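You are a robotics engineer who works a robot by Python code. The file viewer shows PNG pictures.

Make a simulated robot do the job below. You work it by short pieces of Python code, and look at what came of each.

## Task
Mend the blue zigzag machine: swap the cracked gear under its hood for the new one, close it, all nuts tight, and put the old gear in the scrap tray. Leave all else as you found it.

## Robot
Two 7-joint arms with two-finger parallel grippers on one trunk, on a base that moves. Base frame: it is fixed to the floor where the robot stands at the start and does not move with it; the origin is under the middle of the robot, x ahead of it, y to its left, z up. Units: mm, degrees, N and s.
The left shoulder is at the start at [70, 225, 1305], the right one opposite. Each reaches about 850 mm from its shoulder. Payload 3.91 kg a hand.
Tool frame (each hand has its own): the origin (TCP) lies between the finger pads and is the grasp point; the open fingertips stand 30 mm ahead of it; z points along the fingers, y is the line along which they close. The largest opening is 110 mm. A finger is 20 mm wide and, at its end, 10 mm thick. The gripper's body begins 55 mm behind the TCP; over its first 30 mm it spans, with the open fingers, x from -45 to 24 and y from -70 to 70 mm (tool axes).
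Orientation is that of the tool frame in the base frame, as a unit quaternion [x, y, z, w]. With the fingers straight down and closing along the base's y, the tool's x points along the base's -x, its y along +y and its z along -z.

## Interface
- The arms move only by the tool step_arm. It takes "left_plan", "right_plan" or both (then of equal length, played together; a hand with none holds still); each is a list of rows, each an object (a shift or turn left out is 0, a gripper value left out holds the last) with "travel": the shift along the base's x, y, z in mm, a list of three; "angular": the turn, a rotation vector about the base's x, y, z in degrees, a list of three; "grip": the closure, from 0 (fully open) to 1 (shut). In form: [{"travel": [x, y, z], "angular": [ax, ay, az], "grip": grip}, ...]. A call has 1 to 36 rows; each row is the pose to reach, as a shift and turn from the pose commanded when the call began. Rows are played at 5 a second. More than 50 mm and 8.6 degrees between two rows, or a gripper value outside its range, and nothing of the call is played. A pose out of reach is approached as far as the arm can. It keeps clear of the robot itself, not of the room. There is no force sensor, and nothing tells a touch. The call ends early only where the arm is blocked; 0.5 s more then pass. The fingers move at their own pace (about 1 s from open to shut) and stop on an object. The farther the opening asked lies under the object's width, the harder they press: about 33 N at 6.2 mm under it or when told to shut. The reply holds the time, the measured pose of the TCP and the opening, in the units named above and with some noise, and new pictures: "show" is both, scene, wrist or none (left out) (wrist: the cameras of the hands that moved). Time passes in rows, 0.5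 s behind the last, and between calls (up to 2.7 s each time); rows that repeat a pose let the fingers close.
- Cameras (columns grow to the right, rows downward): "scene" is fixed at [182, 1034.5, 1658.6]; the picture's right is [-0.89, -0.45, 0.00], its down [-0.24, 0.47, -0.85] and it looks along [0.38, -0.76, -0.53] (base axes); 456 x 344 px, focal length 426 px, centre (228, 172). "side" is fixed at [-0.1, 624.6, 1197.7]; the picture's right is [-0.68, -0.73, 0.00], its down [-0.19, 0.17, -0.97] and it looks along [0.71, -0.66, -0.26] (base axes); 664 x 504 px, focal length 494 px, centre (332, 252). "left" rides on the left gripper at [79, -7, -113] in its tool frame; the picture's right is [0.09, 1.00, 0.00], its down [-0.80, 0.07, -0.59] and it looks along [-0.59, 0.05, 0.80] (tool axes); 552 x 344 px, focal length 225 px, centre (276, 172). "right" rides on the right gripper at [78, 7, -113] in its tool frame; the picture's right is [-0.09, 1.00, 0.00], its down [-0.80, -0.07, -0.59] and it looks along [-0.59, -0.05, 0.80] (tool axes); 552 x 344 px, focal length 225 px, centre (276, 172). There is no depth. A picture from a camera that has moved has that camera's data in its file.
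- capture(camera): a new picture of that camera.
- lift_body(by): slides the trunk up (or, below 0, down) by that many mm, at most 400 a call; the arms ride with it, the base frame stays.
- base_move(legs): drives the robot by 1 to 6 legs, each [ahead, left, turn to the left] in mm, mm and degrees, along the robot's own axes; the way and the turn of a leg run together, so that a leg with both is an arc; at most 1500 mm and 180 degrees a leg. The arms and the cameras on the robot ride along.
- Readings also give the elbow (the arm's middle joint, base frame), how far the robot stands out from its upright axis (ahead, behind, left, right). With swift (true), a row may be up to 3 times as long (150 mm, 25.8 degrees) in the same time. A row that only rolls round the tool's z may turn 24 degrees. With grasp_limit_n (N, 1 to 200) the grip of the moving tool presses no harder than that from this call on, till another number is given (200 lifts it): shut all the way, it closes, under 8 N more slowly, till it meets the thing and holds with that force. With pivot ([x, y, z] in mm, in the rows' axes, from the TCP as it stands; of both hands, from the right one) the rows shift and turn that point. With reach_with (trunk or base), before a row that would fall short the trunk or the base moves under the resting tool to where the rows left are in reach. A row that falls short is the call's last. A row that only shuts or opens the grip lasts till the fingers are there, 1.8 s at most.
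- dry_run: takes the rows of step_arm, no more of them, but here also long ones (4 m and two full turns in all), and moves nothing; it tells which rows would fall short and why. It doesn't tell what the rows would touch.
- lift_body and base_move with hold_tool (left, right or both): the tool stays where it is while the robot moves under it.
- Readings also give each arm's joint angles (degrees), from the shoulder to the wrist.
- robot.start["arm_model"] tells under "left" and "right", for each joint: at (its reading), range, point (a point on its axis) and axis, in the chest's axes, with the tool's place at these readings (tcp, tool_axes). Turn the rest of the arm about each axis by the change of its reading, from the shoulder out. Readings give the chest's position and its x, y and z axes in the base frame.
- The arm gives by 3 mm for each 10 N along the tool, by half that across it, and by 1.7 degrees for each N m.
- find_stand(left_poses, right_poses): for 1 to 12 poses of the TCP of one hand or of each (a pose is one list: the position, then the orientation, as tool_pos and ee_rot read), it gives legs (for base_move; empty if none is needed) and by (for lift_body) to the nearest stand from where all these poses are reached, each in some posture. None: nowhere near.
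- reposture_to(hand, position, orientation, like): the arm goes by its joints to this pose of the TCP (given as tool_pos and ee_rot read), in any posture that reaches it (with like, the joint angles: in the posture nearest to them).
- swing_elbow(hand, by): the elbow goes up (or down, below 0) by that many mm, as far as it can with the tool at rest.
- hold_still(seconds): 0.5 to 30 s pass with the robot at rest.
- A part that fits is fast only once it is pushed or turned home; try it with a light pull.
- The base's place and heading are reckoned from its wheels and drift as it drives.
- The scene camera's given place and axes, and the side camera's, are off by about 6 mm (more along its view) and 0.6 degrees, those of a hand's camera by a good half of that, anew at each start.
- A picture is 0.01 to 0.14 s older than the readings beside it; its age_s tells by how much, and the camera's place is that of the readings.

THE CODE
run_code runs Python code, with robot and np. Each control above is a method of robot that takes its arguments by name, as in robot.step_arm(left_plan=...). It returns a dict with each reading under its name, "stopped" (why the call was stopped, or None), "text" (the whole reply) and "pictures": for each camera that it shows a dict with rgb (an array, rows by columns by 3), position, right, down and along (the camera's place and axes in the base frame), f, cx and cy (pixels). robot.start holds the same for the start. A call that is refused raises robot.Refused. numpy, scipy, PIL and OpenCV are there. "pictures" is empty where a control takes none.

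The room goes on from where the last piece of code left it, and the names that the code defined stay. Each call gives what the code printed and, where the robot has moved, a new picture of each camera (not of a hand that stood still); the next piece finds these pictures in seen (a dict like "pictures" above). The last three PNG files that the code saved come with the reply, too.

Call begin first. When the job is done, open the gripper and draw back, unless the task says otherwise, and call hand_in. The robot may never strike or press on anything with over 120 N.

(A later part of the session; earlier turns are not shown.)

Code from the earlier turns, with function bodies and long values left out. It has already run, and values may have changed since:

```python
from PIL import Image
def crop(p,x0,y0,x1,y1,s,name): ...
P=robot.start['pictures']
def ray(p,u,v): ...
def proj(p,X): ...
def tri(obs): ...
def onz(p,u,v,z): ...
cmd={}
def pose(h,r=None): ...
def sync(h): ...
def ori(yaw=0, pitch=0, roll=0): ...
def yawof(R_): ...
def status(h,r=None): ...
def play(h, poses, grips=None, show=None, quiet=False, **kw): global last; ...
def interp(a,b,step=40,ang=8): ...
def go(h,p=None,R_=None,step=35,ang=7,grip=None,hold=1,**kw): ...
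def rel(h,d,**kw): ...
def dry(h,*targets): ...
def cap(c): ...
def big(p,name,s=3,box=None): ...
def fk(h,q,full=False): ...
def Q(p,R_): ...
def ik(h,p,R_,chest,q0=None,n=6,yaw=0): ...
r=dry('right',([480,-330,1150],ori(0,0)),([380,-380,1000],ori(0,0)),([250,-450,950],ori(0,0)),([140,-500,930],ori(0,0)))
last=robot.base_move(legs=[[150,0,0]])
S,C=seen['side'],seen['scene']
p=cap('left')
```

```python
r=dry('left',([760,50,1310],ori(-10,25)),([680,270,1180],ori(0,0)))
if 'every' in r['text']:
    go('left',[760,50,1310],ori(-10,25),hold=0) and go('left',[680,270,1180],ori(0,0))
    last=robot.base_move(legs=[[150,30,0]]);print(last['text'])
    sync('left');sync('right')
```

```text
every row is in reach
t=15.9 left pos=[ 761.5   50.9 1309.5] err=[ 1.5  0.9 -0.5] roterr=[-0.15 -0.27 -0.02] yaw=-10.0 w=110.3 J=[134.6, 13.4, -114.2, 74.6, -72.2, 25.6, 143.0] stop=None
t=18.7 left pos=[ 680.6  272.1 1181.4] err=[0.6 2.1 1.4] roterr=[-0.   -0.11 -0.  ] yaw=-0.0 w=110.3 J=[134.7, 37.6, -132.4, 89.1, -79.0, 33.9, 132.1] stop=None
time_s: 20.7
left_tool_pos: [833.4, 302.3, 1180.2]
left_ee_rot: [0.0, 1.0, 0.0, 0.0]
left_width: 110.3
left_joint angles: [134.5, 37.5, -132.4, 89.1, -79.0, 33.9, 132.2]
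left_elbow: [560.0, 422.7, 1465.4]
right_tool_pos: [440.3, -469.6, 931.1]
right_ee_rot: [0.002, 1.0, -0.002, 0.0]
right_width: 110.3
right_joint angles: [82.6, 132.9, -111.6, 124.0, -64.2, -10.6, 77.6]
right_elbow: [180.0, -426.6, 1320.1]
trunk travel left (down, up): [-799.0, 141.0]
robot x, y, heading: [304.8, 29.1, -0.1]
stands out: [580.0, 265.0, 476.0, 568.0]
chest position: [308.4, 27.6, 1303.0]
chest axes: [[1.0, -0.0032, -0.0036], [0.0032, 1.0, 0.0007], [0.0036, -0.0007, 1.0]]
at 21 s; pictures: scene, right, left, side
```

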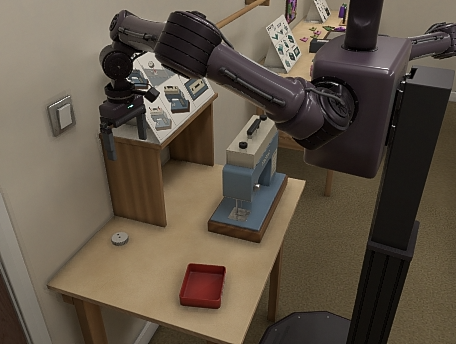

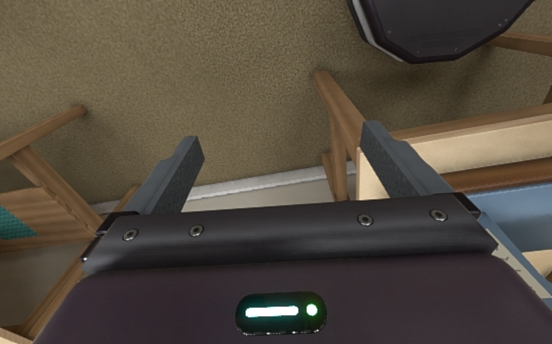

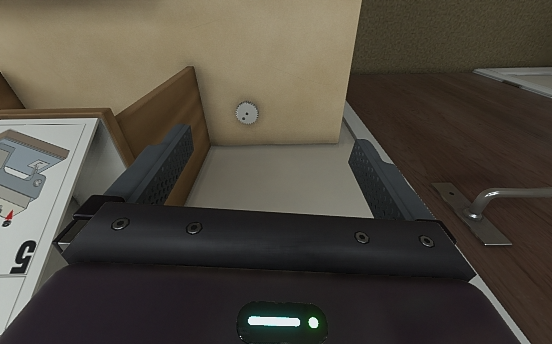

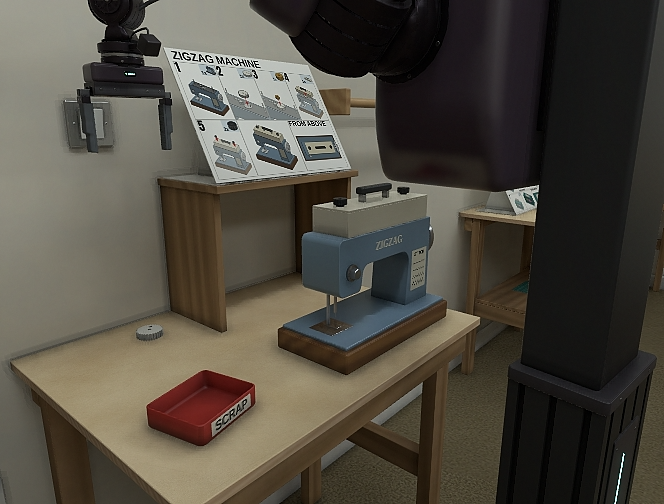

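```python
G=[seen['left']]
last=robot.lift_body(by=-220);print(last['text']);sync('left');sync('right')
G.append(cap('left'))
go('left',[880,275,880],ori(0,0))
G.append(cap('left'))
dry('left',([963,255,860],ori(5,0)),([963,255,785],ori(5,0)))
big(G[1],'a.png',6,(180,80,320,200));big(G[2],'b.png',6,(190,70,330,200))
```

```text
time_s: 23.9
left_tool_pos: [830.4, 301.6, 961.0]
left_ee_rot: [0.0, 1.0, 0.0, 0.001]
left_width: 110.3
left_joint angles: [134.3, 37.8, -132.4, 89.4, -78.7, 33.5, 132.4]
left_elbow: [559.6, 425.6, 1250.8]
right_tool_pos: [438.2, -468.6, 712.1]
right_ee_rot: [0.002, 1.0, -0.002, 0.0]
right_width: 110.3
right_joint angles: [83.0, 132.7, -112.3, 123.8, -63.9, -11.0, 77.5]
right_elbow: [180.0, -428.6, 1101.9]
trunk travel left (down, up): [-579.0, 361.0]
robot x, y, heading: [304.9, 29.1, -0.1]
stands out: [578.0, 265.0, 477.0, 567.0]
chest position: [304.6, 27.8, 1085.3]
chest axes: [[1.0, -0.0033, -0.0022], [0.0033, 1.0, 0.0009], [0.0022, -0.0009, 1.0]]
t=25.2 left pos=[880.6 275.7 879.1] err=[ 0.6  0.7 -0.9] roterr=[ 0.   -0.11  0.  ] yaw=-0.0 w=110.3 J=[119.7, 30.1, -131.2, 77.9, -70.4, 29.9, 134.1] stop=None
every row is in reach
at 25 s; pictures: scene, right, left, side, a.png, b.png
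```

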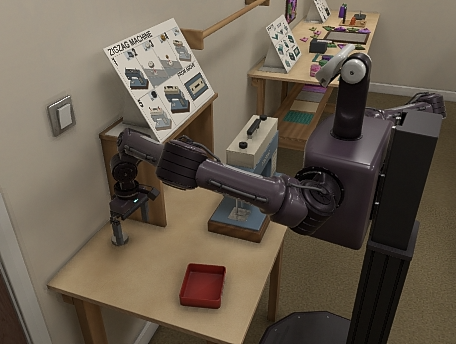

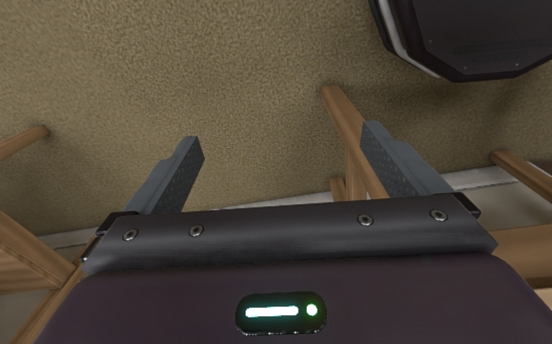

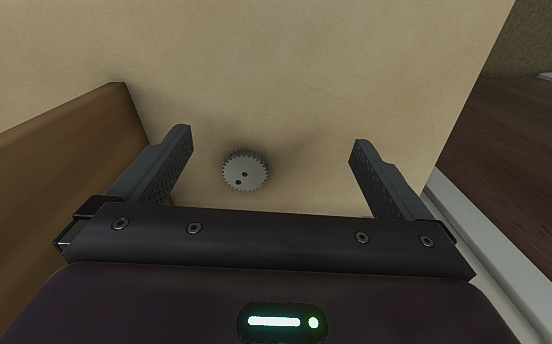

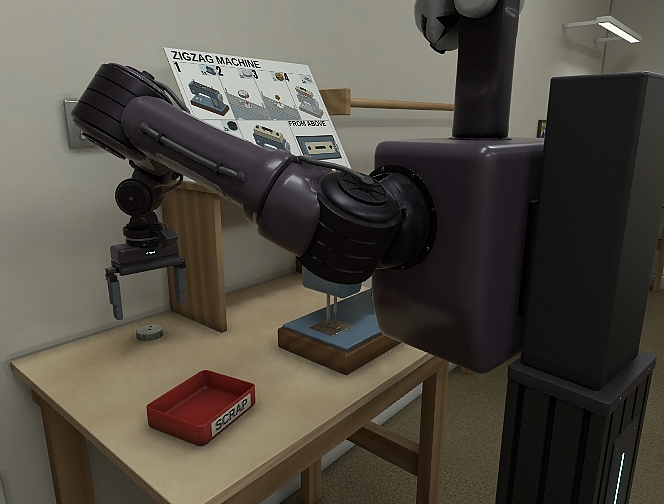

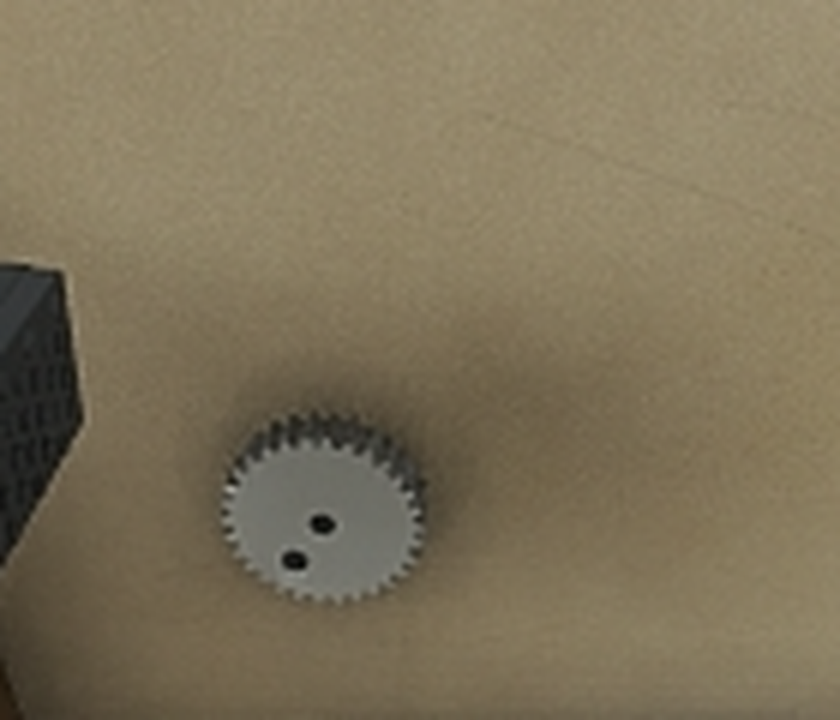

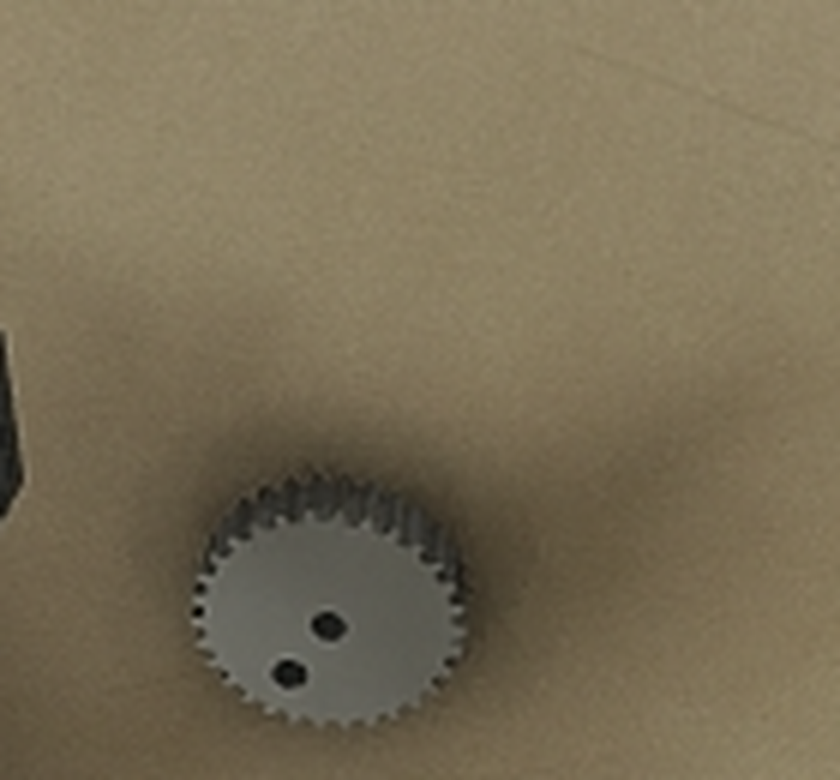

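```python
print(tri([(G[1],233.67,167.33),(G[2],244.83,174.33)]))
go('left',[960,258,850],ori(5,0),step=20,hold=2)
G.append(cap('left'));print(last['left_elbow'])
big(G[3],'a.png',6,(200,40,340,170))
```

```text
(array([951.91, 249.67, 798.08]), [[-0.1, 0.2], [0.2, -0.3]])
t=27.3 left pos=[959.3 258.2 850.4] err=[-0.7  0.2  0.4] roterr=[-0.12  0.11  0.04] yaw=5.0 w=110.3 J=[106.6, 11.7, -136.3, 44.3, -69.9, 41.7, 128.6] stop=None
[663.9, 300.6, 1158.1]
at 27 s; pictures: scene, left, side, a.png
```

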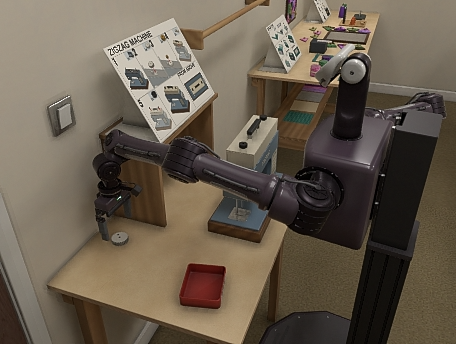

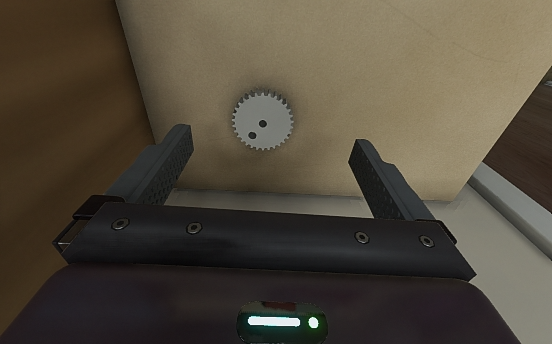

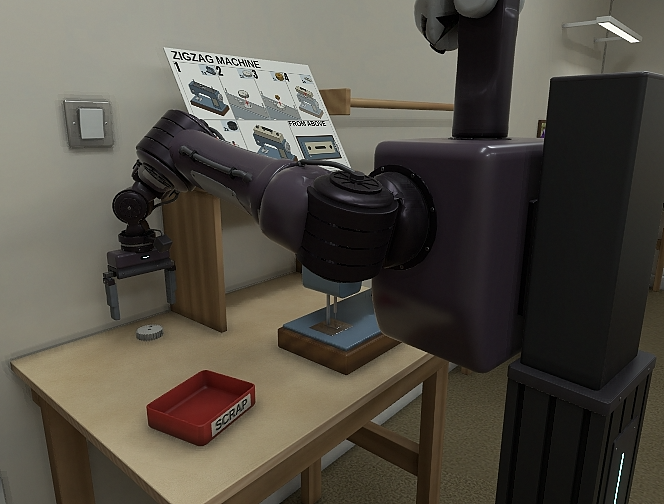

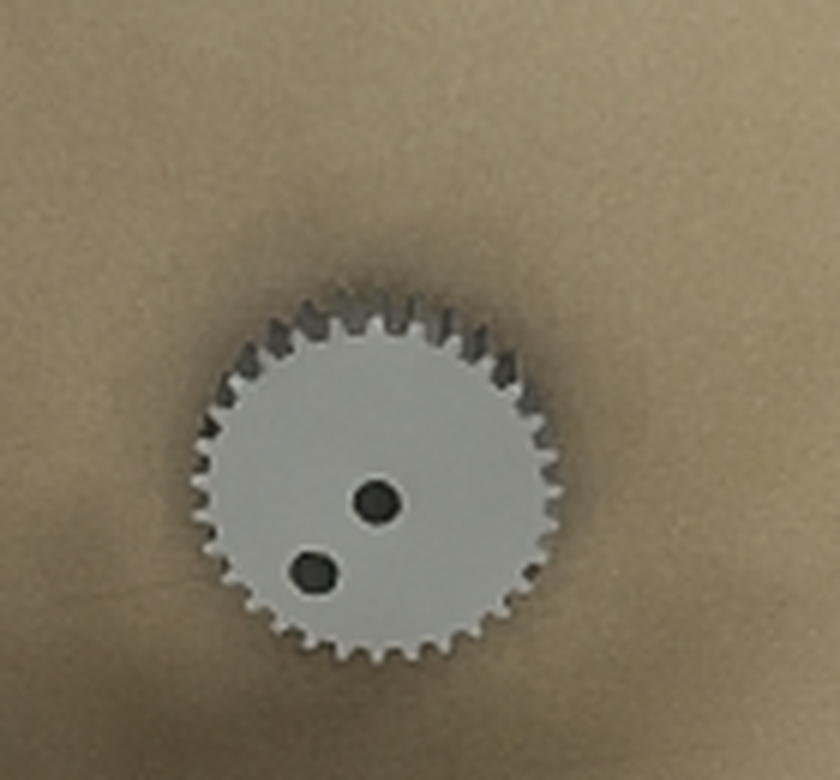

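```python
c3=(200+377/6,40+502/6);h3=(200+314/6,40+573/6)
X,e=tri([(G[1],233.67,167.33),(G[2],244.83,174.33),(G[3],*c3)]);print(X,e)
print(tri([(G[2],244.83,174.33),(G[3],*c3)]))
Hh,e=tri([(G[1],229,173.3),(G[2],238.33,182.33),(G[3],*h3)]);print(Hh,e,np.linalg.norm(Hh-X))
z=X[2]
print('diam',np.linalg.norm(onz(G[3],200+192/6,40+482/6,z)-onz(G[3],200+563/6,40+490/6,z)))
print('bore',np.linalg.norm(onz(G[3],200+353/6,40+502/6,z)-onz(G[3],200+401/6,40+502/6,z)))
top=onz(G[2],190+336/6,70+510/6,z)
for dz in (12,14,16,18,20): print(dz,(proj(G[2],top-[0,0,dz])-[190,70])*6)
big(G[0],'a.png',5,(170,50,380,170));big(G[1],'b.png',3,(100,0,552,220))
```

```text
[965.8  247.82 780.24] [[0.6, 0.7], [0.2, -0.2], [-1.2, -1.2]]
(array([966.31, 248.3 , 780.44]), [[0.6, 0.3], [-0.8, -0.5]])
[978.56 240.06 780.37] [[0.6, 0.8], [0.2, -0.2], [-1.3, -1.3]] 14.934081316760397
diam 53.40912812987584
bore 6.965772779312368
12 [342.68 476.57]
14 [343.75 471.24]
16 [344.81 465.97]
18 [345.86 460.77]
20 [346.89 455.63]
at 27 s; pictures: a.png, b.png
```

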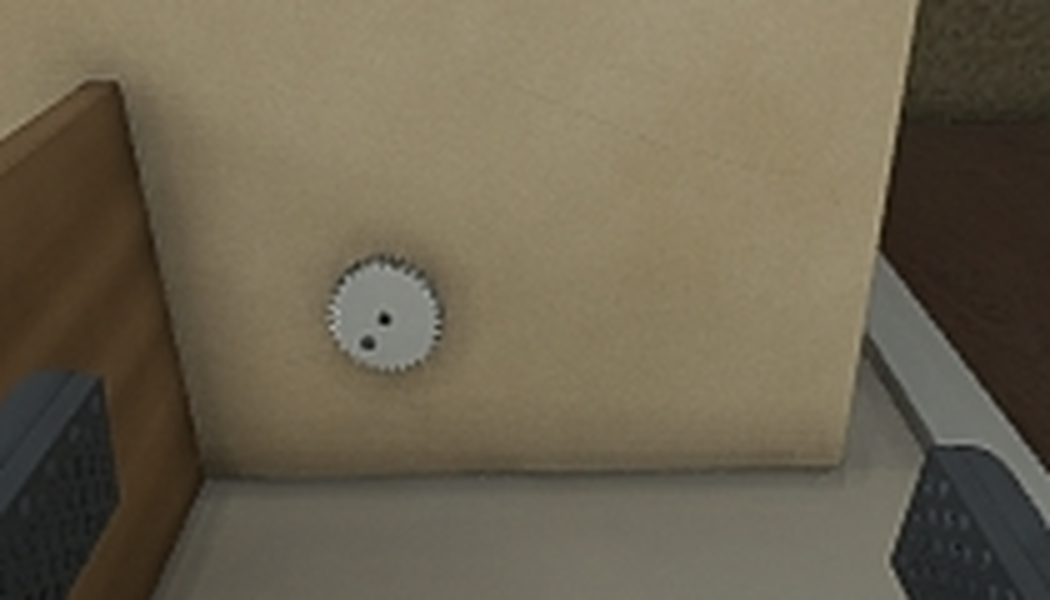

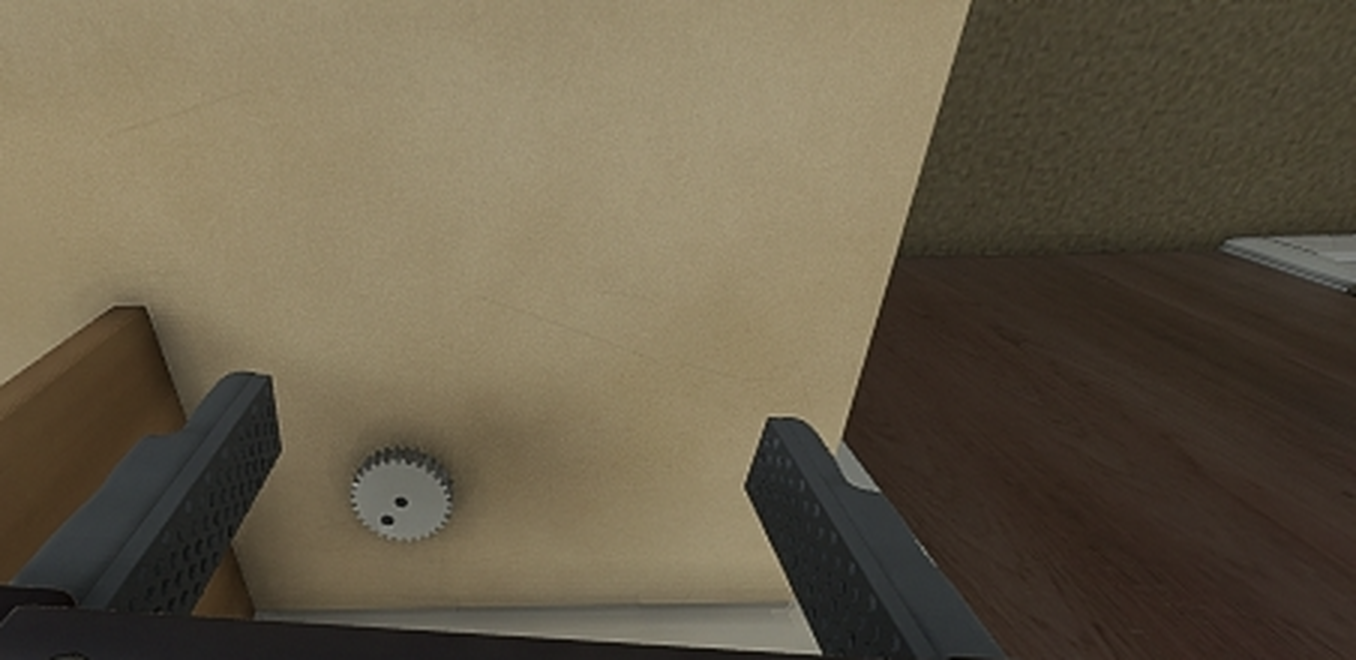

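```python
p=G[3];tp,tR=pose('left')
CAM0={}
CAM0['left']=(tR.inv().apply(np.array(p['position'])-tp),tR.inv().apply(np.array([p['right'],p['down'],p['along']])))
print(CAM0['left'])
for x,y in((10,-55),(-10,-55),(10,55),(-10,55)): print(x,y,proj(p,tp+tR.apply([x,y,30])))
big(G[3],'a.png',10,(160,110,210,170));big(G[3],'b.png',10,(335,125,385,185))
go('left',[966,248,815],ori(5,0),step=12,hold=3,grip=0.27)
G.append(cap('left'))
big(G[4],'c.png',6,(200,70,350,200))
```

```text
(array([  76.11,   -5.67, -112.23]), array([[ 0.09,  1.  , -0.  ],
       [-0.8 ,  0.07, -0.59],
       [-0.59,  0.05,  0.8 ]]))
10 -55 [194.01 120.16]
-10 -55 [197.54 146.06]
10 55 [354.03 133.11]
-10 55 [346.22 157.2 ]
t=28.7 left pos=[966.8 248.4 815. ] err=[0.8 0.4 0. ] roterr=[-0.12  0.11  0.04] yaw=5.0 w=80.1 J=[101.4, 8.9, -136.7, 39.2, -67.4, 41.5, 129.3] stop=None
at 29 s; pictures: scene, left, side, a.png, b.png, c.png
```

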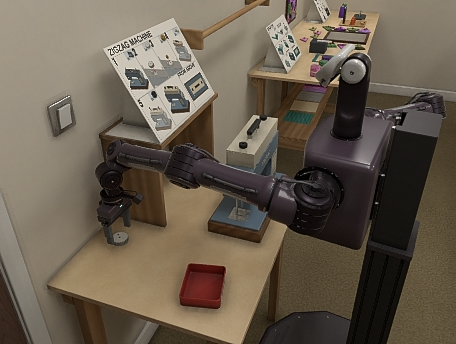

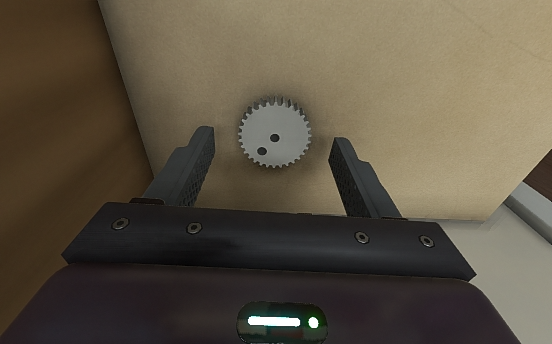

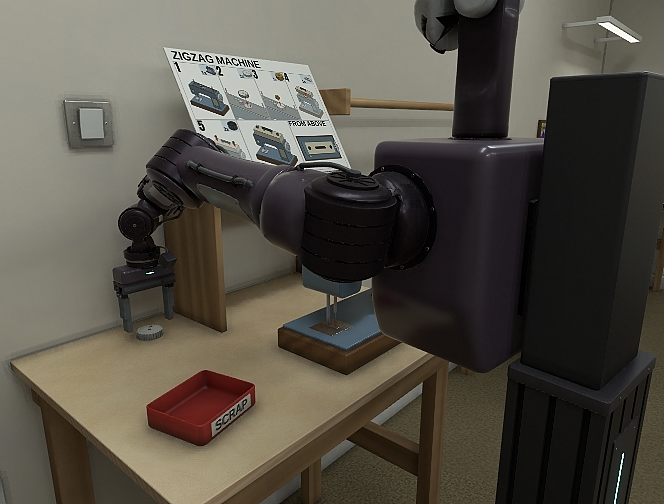

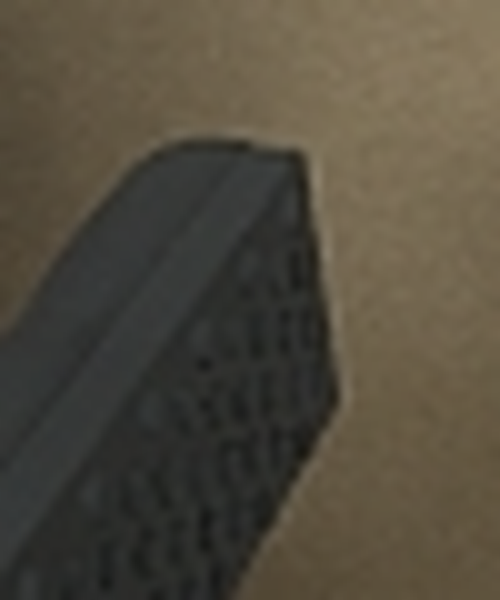

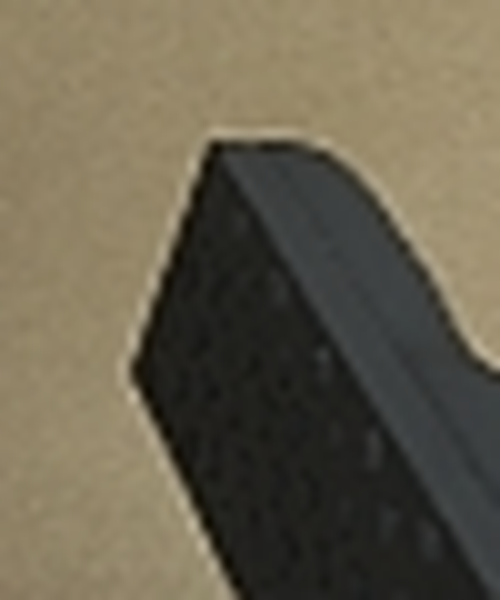

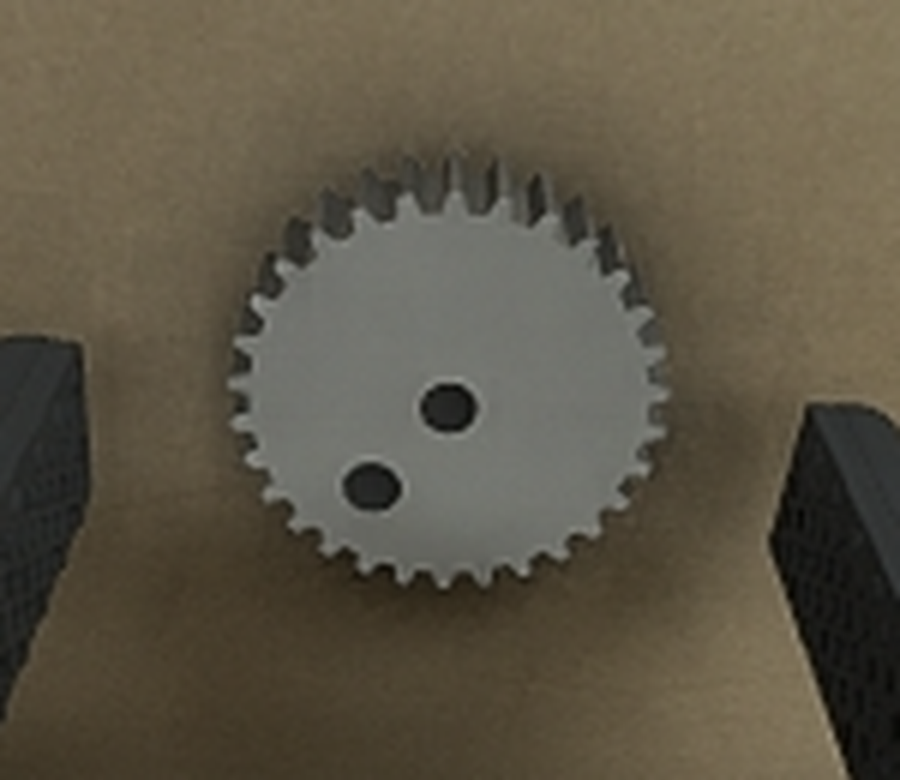

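```python
def cap(c):
    p=dict(robot.capture(camera=c)['pictures'][c])
    if c in cmd: p['cmd']=(cmd[c][0].copy(),cmd[c][1]);p['meas']=pose(c);p['w']=last[c+'_width']
    return p
def camtool(p,k='cmd'):
    tp,tR=p[k];return tR.inv().apply(np.array(p['position'])-tp)
def grip(h,g,n=1,**kw): return play(h,[cmd[h]]*n,[g]*n,**kw)
go('left',[966,248.5,797],step=6,hold=2)
p=cap('left');G.append(p);print(camtool(p),camtool(p,'meas'))
grip('left',1,2,grasp_limit_n=25)
p=cap('left');G.append(p);print(camtool(p),camtool(p,'meas'))
rel('left',[0,0,30],step=10)
p=cap('left');G.append(p);print(camtool(p),camtool(p,'meas'))
big(G[-3],'a.png',6,(200,80,350,210));big(G[-1],'b.png',6,(200,80,350,210))
```

```text
t=30.1 left pos=[965.8 249.2 796.2] err=[-0.2  0.7 -0.8] roterr=[-0.12  0.11  0.04] yaw=5.0 w=80.1 J=[99.3, 9.2, -135.9, 38.9, -66.2, 39.8, 129.8] stop=None
[  77.73   -6.15 -112.5 ] [  77.83   -7.02 -113.12]
t=32.0 left pos=[965.8 248.7 796.2] err=[-0.2  0.2 -0.8] roterr=[-0.11 -0.    0.04] yaw=5.0 w=47.5 J=[99.4, 9.6, -135.4, 39.6, -66.1, 39.0, 130.0] stop=None
[  77.61   -5.86 -109.8 ] [  77.44   -6.24 -110.58]
t=33.1 left pos=[965.1 247.6 826.5] err=[-0.9 -0.9 -0.5] roterr=[-0.12  0.11  0.04] yaw=5.0 w=47.5 J=[102.8, 9.7, -135.3, 40.4, -69.3, 40.4, 128.4] stop=None
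[  78.26   -4.19 -112.6 ] [  77.53   -3.53 -112.93]
at 33 s; pictures: scene, left, side, a.png, b.png
```

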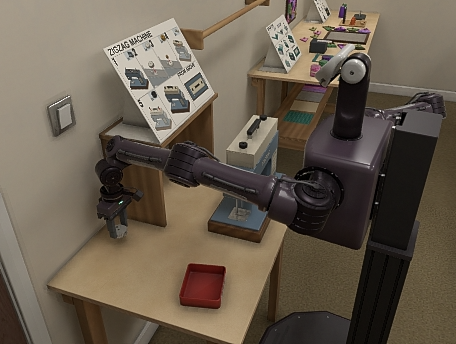

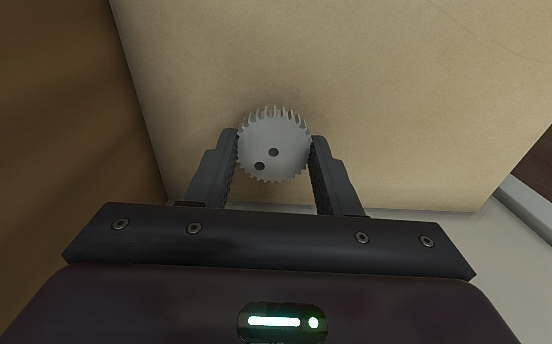

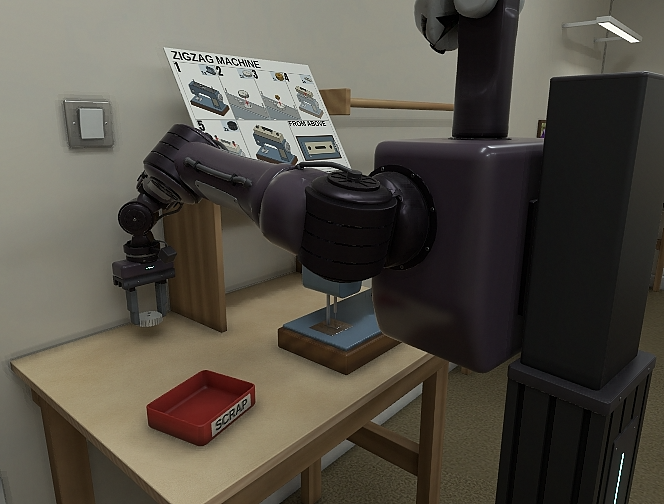

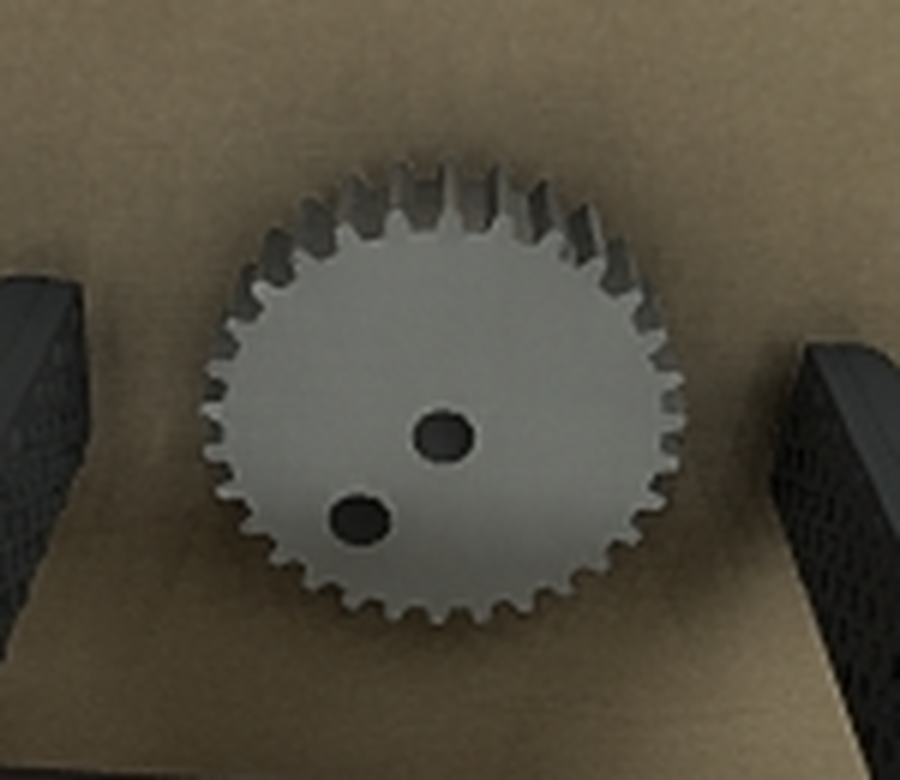

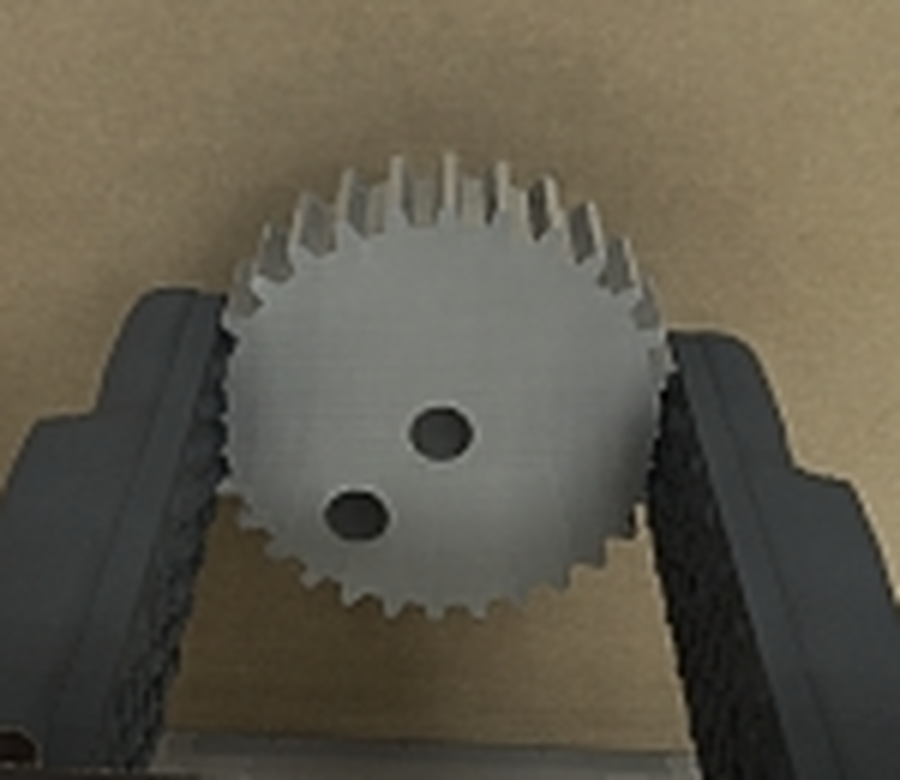

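```python
for u,v in((302,62),(353,51),(357,95),(309,106)): print(onz(P['left'],u,v,793))
for u,v in((237,42),(243,114)): print(onz(P['left'],u,v,800))
go('left',[850,260,870],step=25)
c0=cmd['left']
last=robot.lift_body(by=200);print(last['text']);sync('left');sync('right')
dry('left',([705,175,900],ori(5)),([705,175,797],ori(5)))
```

```text
[587.06 228.44 793.  ]
[552.15 348.13 793.  ]
[655.03 389.7  793.  ]
[696.42 265.34 793.  ]
[556.55  68.59 800.  ]
[732.88  82.6  800.  ]
t=34.7 left pos=[849.4 258.8 870. ] err=[-0.6 -1.2  0. ] roterr=[ 0.    0.   -0.07] yaw=4.9 w=47.5 J=[115.6, 36.1, -120.8, 86.1, -76.2, 21.3, 142.2] stop=None
time_s: 37.8
left_tool_pos: [850.2, 260.3, 1069.9]
left_ee_rot: [-0.043, 0.999, 0.0, 0.0]
left_width: 47.5
left_joint angles: [117.2, 35.7, -122.7, 86.6, -75.2, 22.5, 142.7]
left_elbow: [606.9, 413.3, 1388.9]
right_tool_pos: [440.6, -471.6, 911.9]
right_ee_rot: [0.002, 1.0, -0.002, 0.0]
right_width: 110.3
right_joint angles: [82.1, 132.9, -111.3, 124.1, -64.0, -10.4, 77.7]
right_elbow: [182.9, -427.8, 1302.5]
trunk travel left (down, up): [-779.0, 161.0]
robot x, y, heading: [304.9, 29.1, -0.1]
stands out: [598.0, 265.0, 466.0, 568.0]
chest position: [307.3, 28.0, 1282.4]
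chest axes: [[1.0, -0.0033, -0.0027], [0.0033, 1.0, 0.0011], [0.0027, -0.0011, 1.0]]
every row is in reach
at 38 s; pictures: scene, right, left, side
```

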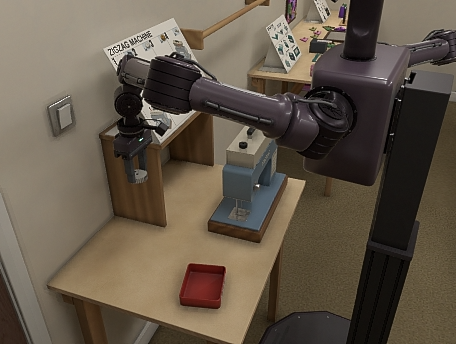

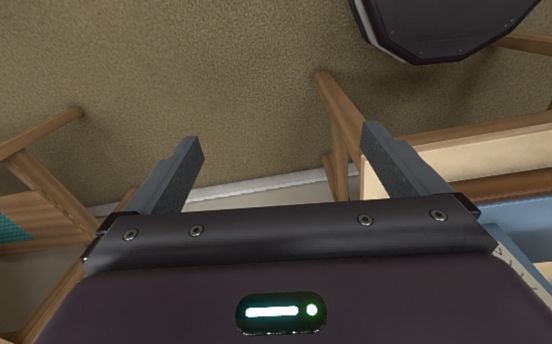

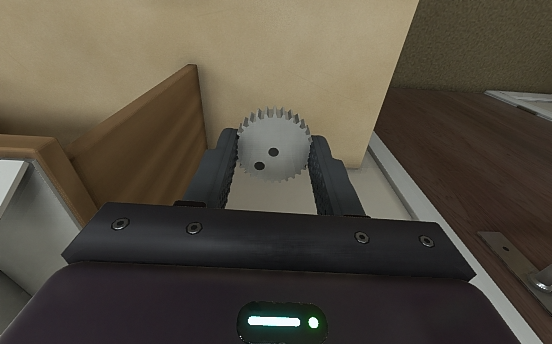

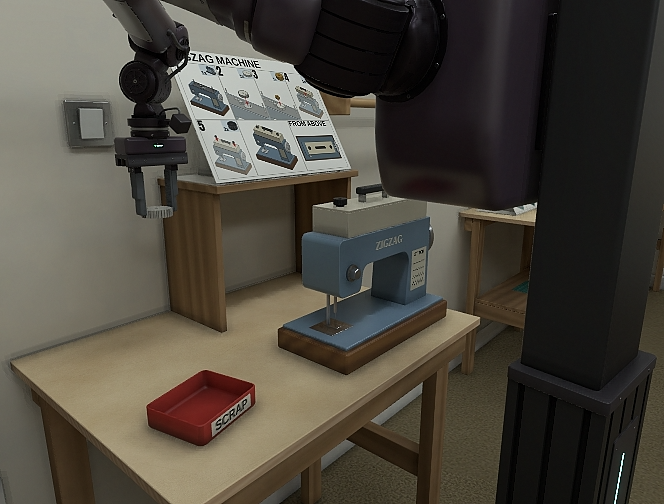

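```python
go('left',[740,220,960],ori(5),hold=0) and go('left',[700,175,830],hold=1)
go('left',[700,175,796.5],step=6,hold=2)
p=cap('left');big(p,'a.png',6,(200,80,350,210))
grip('left',0.3,2)
p=cap('left');big(p,'b.png',6,(200,80,350,210))
rel('left',[0,0,60],step=15)
```

```text
t=39.8 left pos=[739.8 219.1 959.8] err=[-0.2 -0.9 -0.2] roterr=[ 0.    0.   -0.07] yaw=4.9 w=47.5 J=[106.4, 42.8, -122.6, 110.9, -65.9, 3.7, 160.6] stop=None
t=41.6 left pos=[700.3 175.3 830. ] err=[0.3 0.3 0. ] roterr=[ 0.    0.   -0.07] yaw=4.9 w=47.5 J=[81.9, 35.3, -118.2, 102.6, -58.9, -13.4, 160.4] stop=None
t=43.2 left pos=[700.5 175.8 796.8] err=[0.5 0.8 0.3] roterr=[ 0.    0.   -0.07] yaw=4.9 w=47.5 J=[77.7, 33.4, -119.1, 97.7, -55.3, -14.8, 157.5] stop=None
t=44.2 left pos=[700.  175.4 796.3] err=[ 0.   0.4 -0.2] roterr=[ 0.    0.   -0.07] yaw=4.9 w=76.9 J=[77.6, 33.3, -119.1, 97.6, -55.4, -14.9, 157.6] stop=None
t=45.6 left pos=[700.2 176.5 857.1] err=[0.2 1.5 0.6] roterr=[ 0.    0.   -0.07] yaw=4.9 w=76.9 J=[83.5, 37.4, -114.8, 106.1, -63.4, -12.8, 162.0] stop=None
at 46 s; pictures: scene, left, side, a.png, b.png
```

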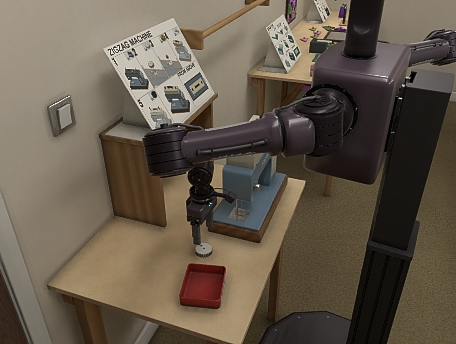

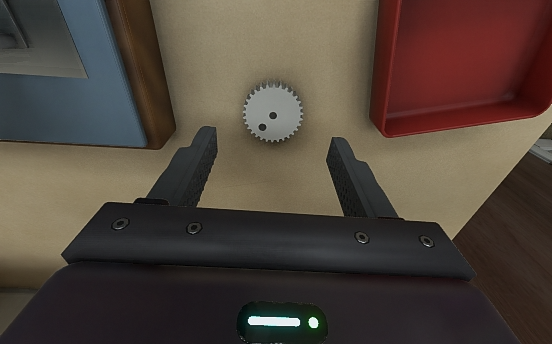

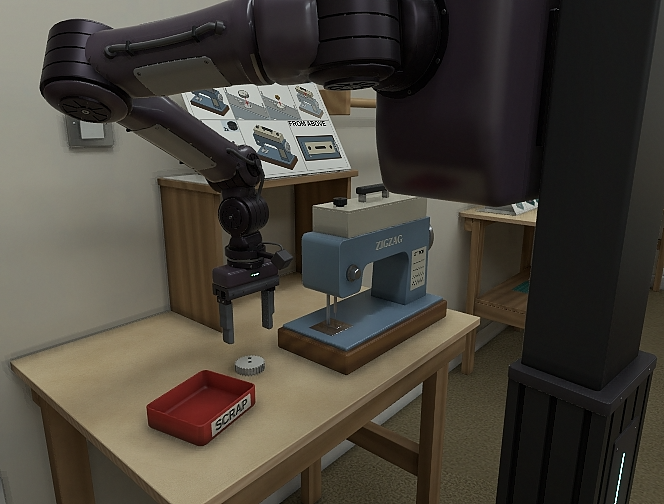

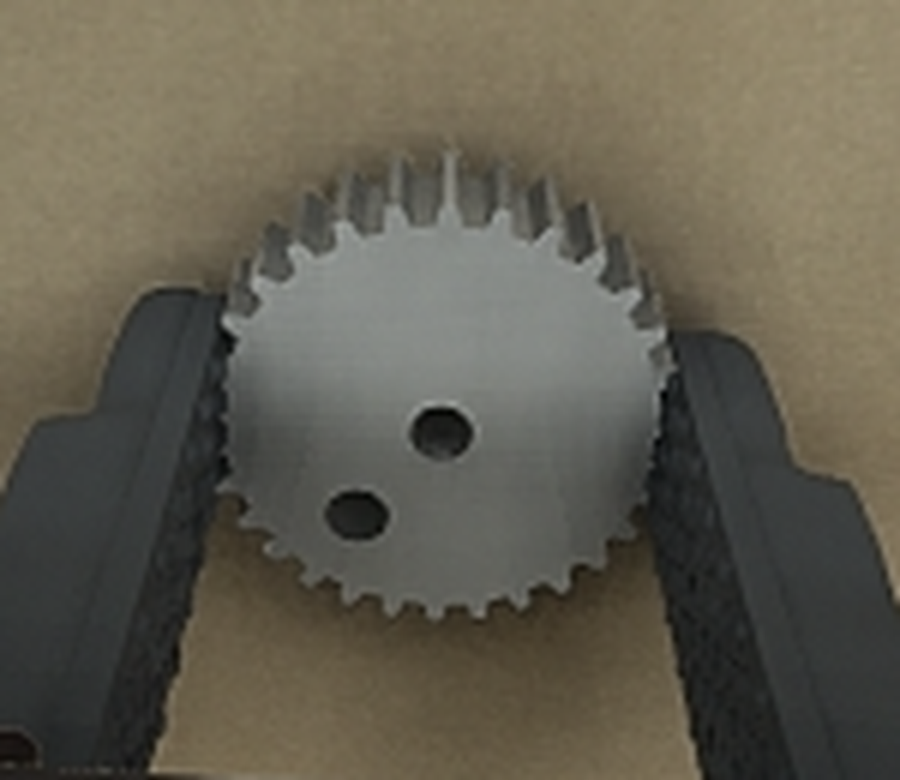

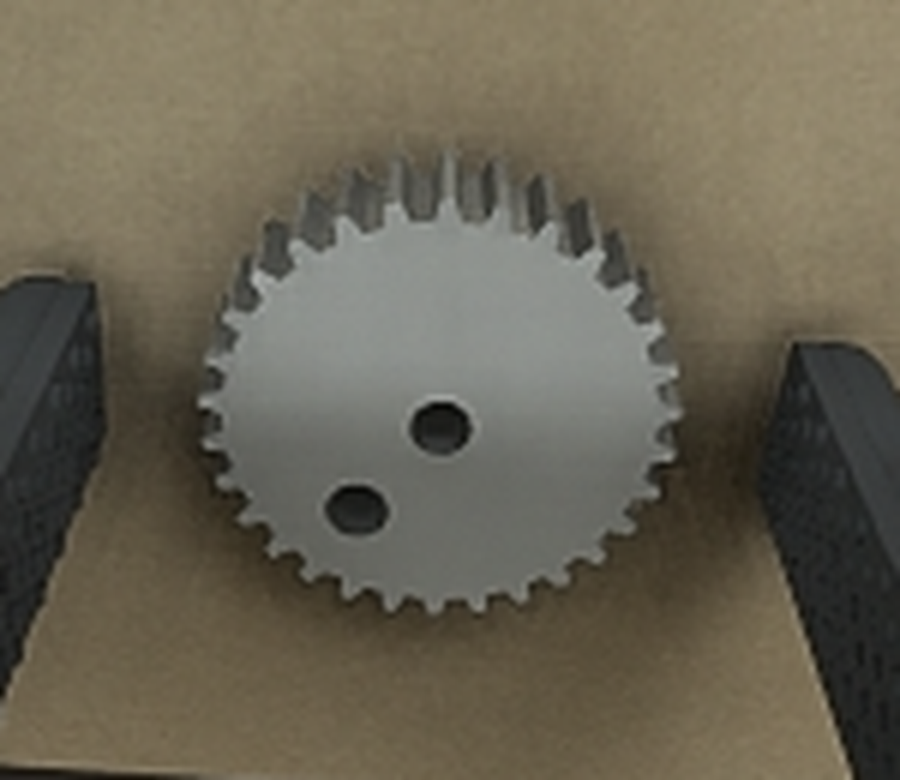

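```python
r=dry('left',([760,200,1000],ori(-30)),([790,220,1130],ori(-60)))
if 'every' in r['text']:
    go('left',[760,200,1000],ori(-30),hold=0) and go('left',[790,220,1130],ori(-60))
    last=robot.lift_body(by=110)
    last=robot.base_move(legs=[[-60,-120,0]]);print(last['text']);sync('left');sync('right')
    dry('left',([657,-8,1150],ori(-84)),([657,-8,1070],ori(-84)),([657,-8,1150],ori(-84)),([680,-223,1150],ori(-84)),([680,-223,1070],ori(-84)),([670,-115,1200],ori(-84)),([780,320,1150],ori(-84)),([780,320,860],ori(-84)),([600,150,860],ori(-84)),([600,150,795],ori(-84)))
```

```text
every row is in reach
t=47.7 left pos=[ 759.6  197.4 1000. ] err=[-0.4 -2.6  0. ] roterr=[-0.03 -0.11  0.34] yaw=-29.7 w=76.9 J=[107.6, 40.0, -115.5, 107.9, -72.5, 8.4, 126.7] stop=None
t=49.3 left pos=[ 790.5  219.9 1130.8] err=[ 0.5 -0.1  0.8] roterr=[-0.1   0.06 -0.  ] yaw=-60.0 w=76.9 J=[131.4, 36.0, -125.0, 102.5, -74.8, 29.9, 90.5] stop=None
time_s: 53.2
left_tool_pos: [729.5, 97.9, 1242.7]
left_ee_rot: [0.499, 0.866, 0.001, 0.0]
left_width: 76.9
left_joint angles: [131.9, 35.7, -125.8, 102.7, -74.1, 30.1, 90.9]
left_elbow: [509.9, 292.4, 1552.0]
right_tool_pos: [379.0, -591.0, 1021.7]
right_ee_rot: [0.003, 1.0, -0.001, 0.0]
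right_width: 110.3
right_joint angles: [82.6, 132.8, -111.7, 124.0, -64.1, -10.7, 77.7]
right_elbow: [121.9, -549.5, 1411.7]
trunk travel left (down, up): [-889.0, 51.0]
robot x, y, heading: [241.6, -90.8, -0.2]
stands out: [546.0, 265.0, 462.0, 569.0]
chest position: [244.5, -95.2, 1395.4]
chest axes: [[1.0, -0.0034, -0.0015], [0.0034, 1.0, 0.0025], [0.0015, -0.0025, 1.0]]
every row is in reach
at 53 s; pictures: scene, right, left, side
```

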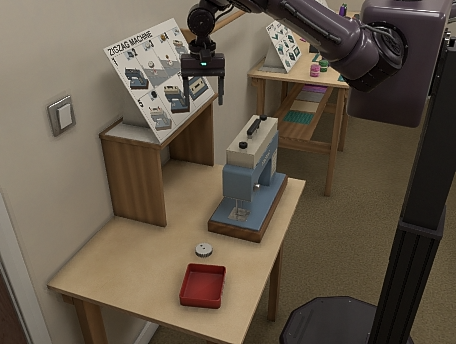

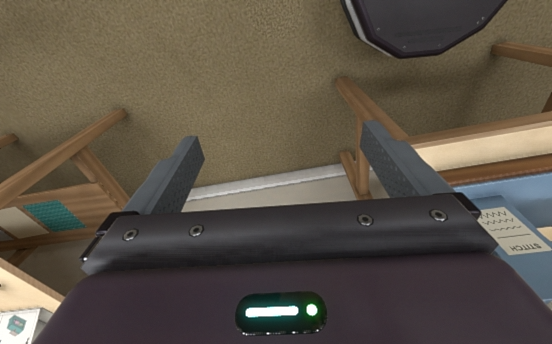

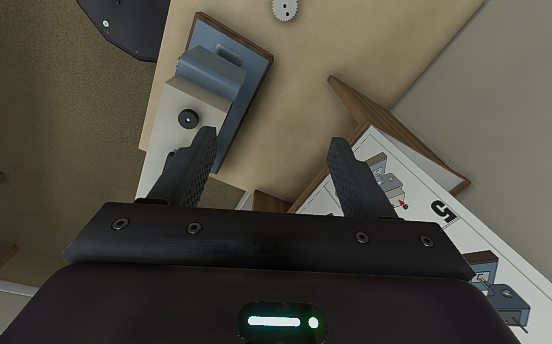

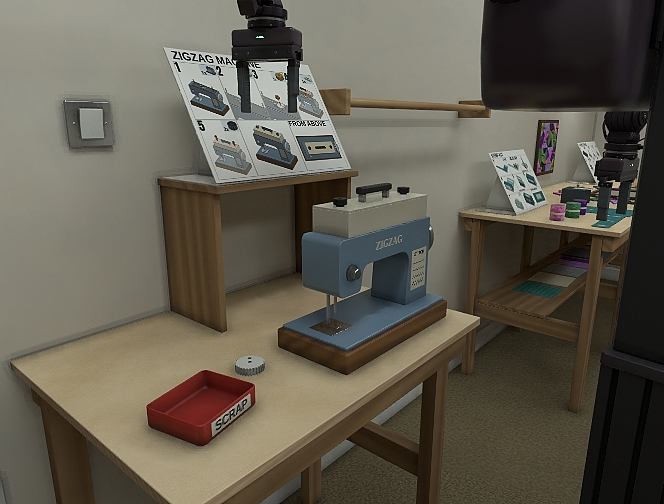

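```python
def uyaw(h='left'):
    y=yawof(cmd[h][1])
    while y>15:y-=360
    while y<=-345:y+=360
    return y
def goy(p=None,yaw=None,step=35,ang=None,grip=None,hold=1,h='left',**kw):
    p0=cmd[h][0];y0=uyaw(h);p=p0 if p is None else np.array(p,float);yaw=y0 if yaw is None else yaw
    d=np.linalg.norm(p-p0)
    if ang is None: ang=8 if d>1e-6 else 20
    n=int(max(1,np.ceil(d/step),np.ceil(abs(yaw-y0)/ang)))
    ps=[(p0+(p-p0)*k/n,ori(y0+(yaw-y0)*k/n)) for k in range(1,n+1)];ps+=[ps[-1]]*hold
    return play(h,ps,[grip]*len(ps),**kw)
K=[]
goy([657,-8,1130],-84,grip=0,hold=3);K.append(cap('left'))
for y in (-20,-140,-200,-260,-320):
    if not goy(None,y,hold=2):break
    K.append(cap('left'))
def sheet(ps,name,box=(196,70,356,200),s=3,nc=3):
    w=(box[2]-box[0])*s;hh=(box[3]-box[1])*s;nr=(len(ps)+nc-1)//nc
    im=Image.new('RGB',(w*nc,hh*nr))
    for i,p in enumerate(ps):
        im.paste(Image.fromarray(np.asarray(p['rgb']).astype(np.uint8)).crop(box).resize((w,hh),Image.LANCZOS),((i%nc)*w,(i//nc)*hh))
    im.save(name)
sheet(K,'a.png')
```

```text
t=54.8 left pos=[ 656.2   -7.5 1128.5] err=[-0.8  0.5 -1.5] roterr=[ 0.24  0.09 -0.09] yaw=-84.1 w=109.7 J=[118.5, 24.3, -122.5, 114.7, -61.6, 15.4, 93.1] stop=None
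t=56.1 left pos=[ 657.7   -6.6 1128.5] err=[ 0.7  1.4 -1.5] roterr=[ 0.09 -0.13  0.08] yaw=-19.9 w=109.7 J=[112.0, 27.3, -115.2, 113.7, -68.8, 11.8, 154.6] stop=None
t=57.9 left pos=[ 655.8   -6.5 1129. ] err=[-1.2  1.5 -1. ] roterr=[ 0.22  0.08 -0.23] yaw=-140.2 w=109.7 J=[124.1, 20.9, -128.9, 115.6, -54.3, 18.3, 39.5] stop=None
t=59.1 left pos=[ 656.3   -6.6 1128.9] err=[-0.7  1.4 -1.1] roterr=[ 0.25  0.07 -0.04] yaw=160.0 w=109.7 J=[124.1, 20.6, -129.0, 115.4, -54.3, 18.4, -20.3] stop=None
t=60.5 left pos=[ 656.2   -6.7 1128.7] err=[-0.8  1.3 -1.3] roterr=[ 0.16  0.01 -0.34] yaw=99.7 w=109.7 J=[124.8, 20.3, -129.9, 115.7, -53.2, 18.5, -80.2] stop=None
t=61.6 left pos=[ 655.4   -6.4 1128.7] err=[-1.6  1.6 -1.3] roterr=[ 0.33 -0.24 -0.01] yaw=40.0 w=109.7 J=[125.8, 19.7, -130.9, 116.1, -52.0, 18.8, -139.3] stop=None
at 62 s; pictures: scene, left, side, a.png
```

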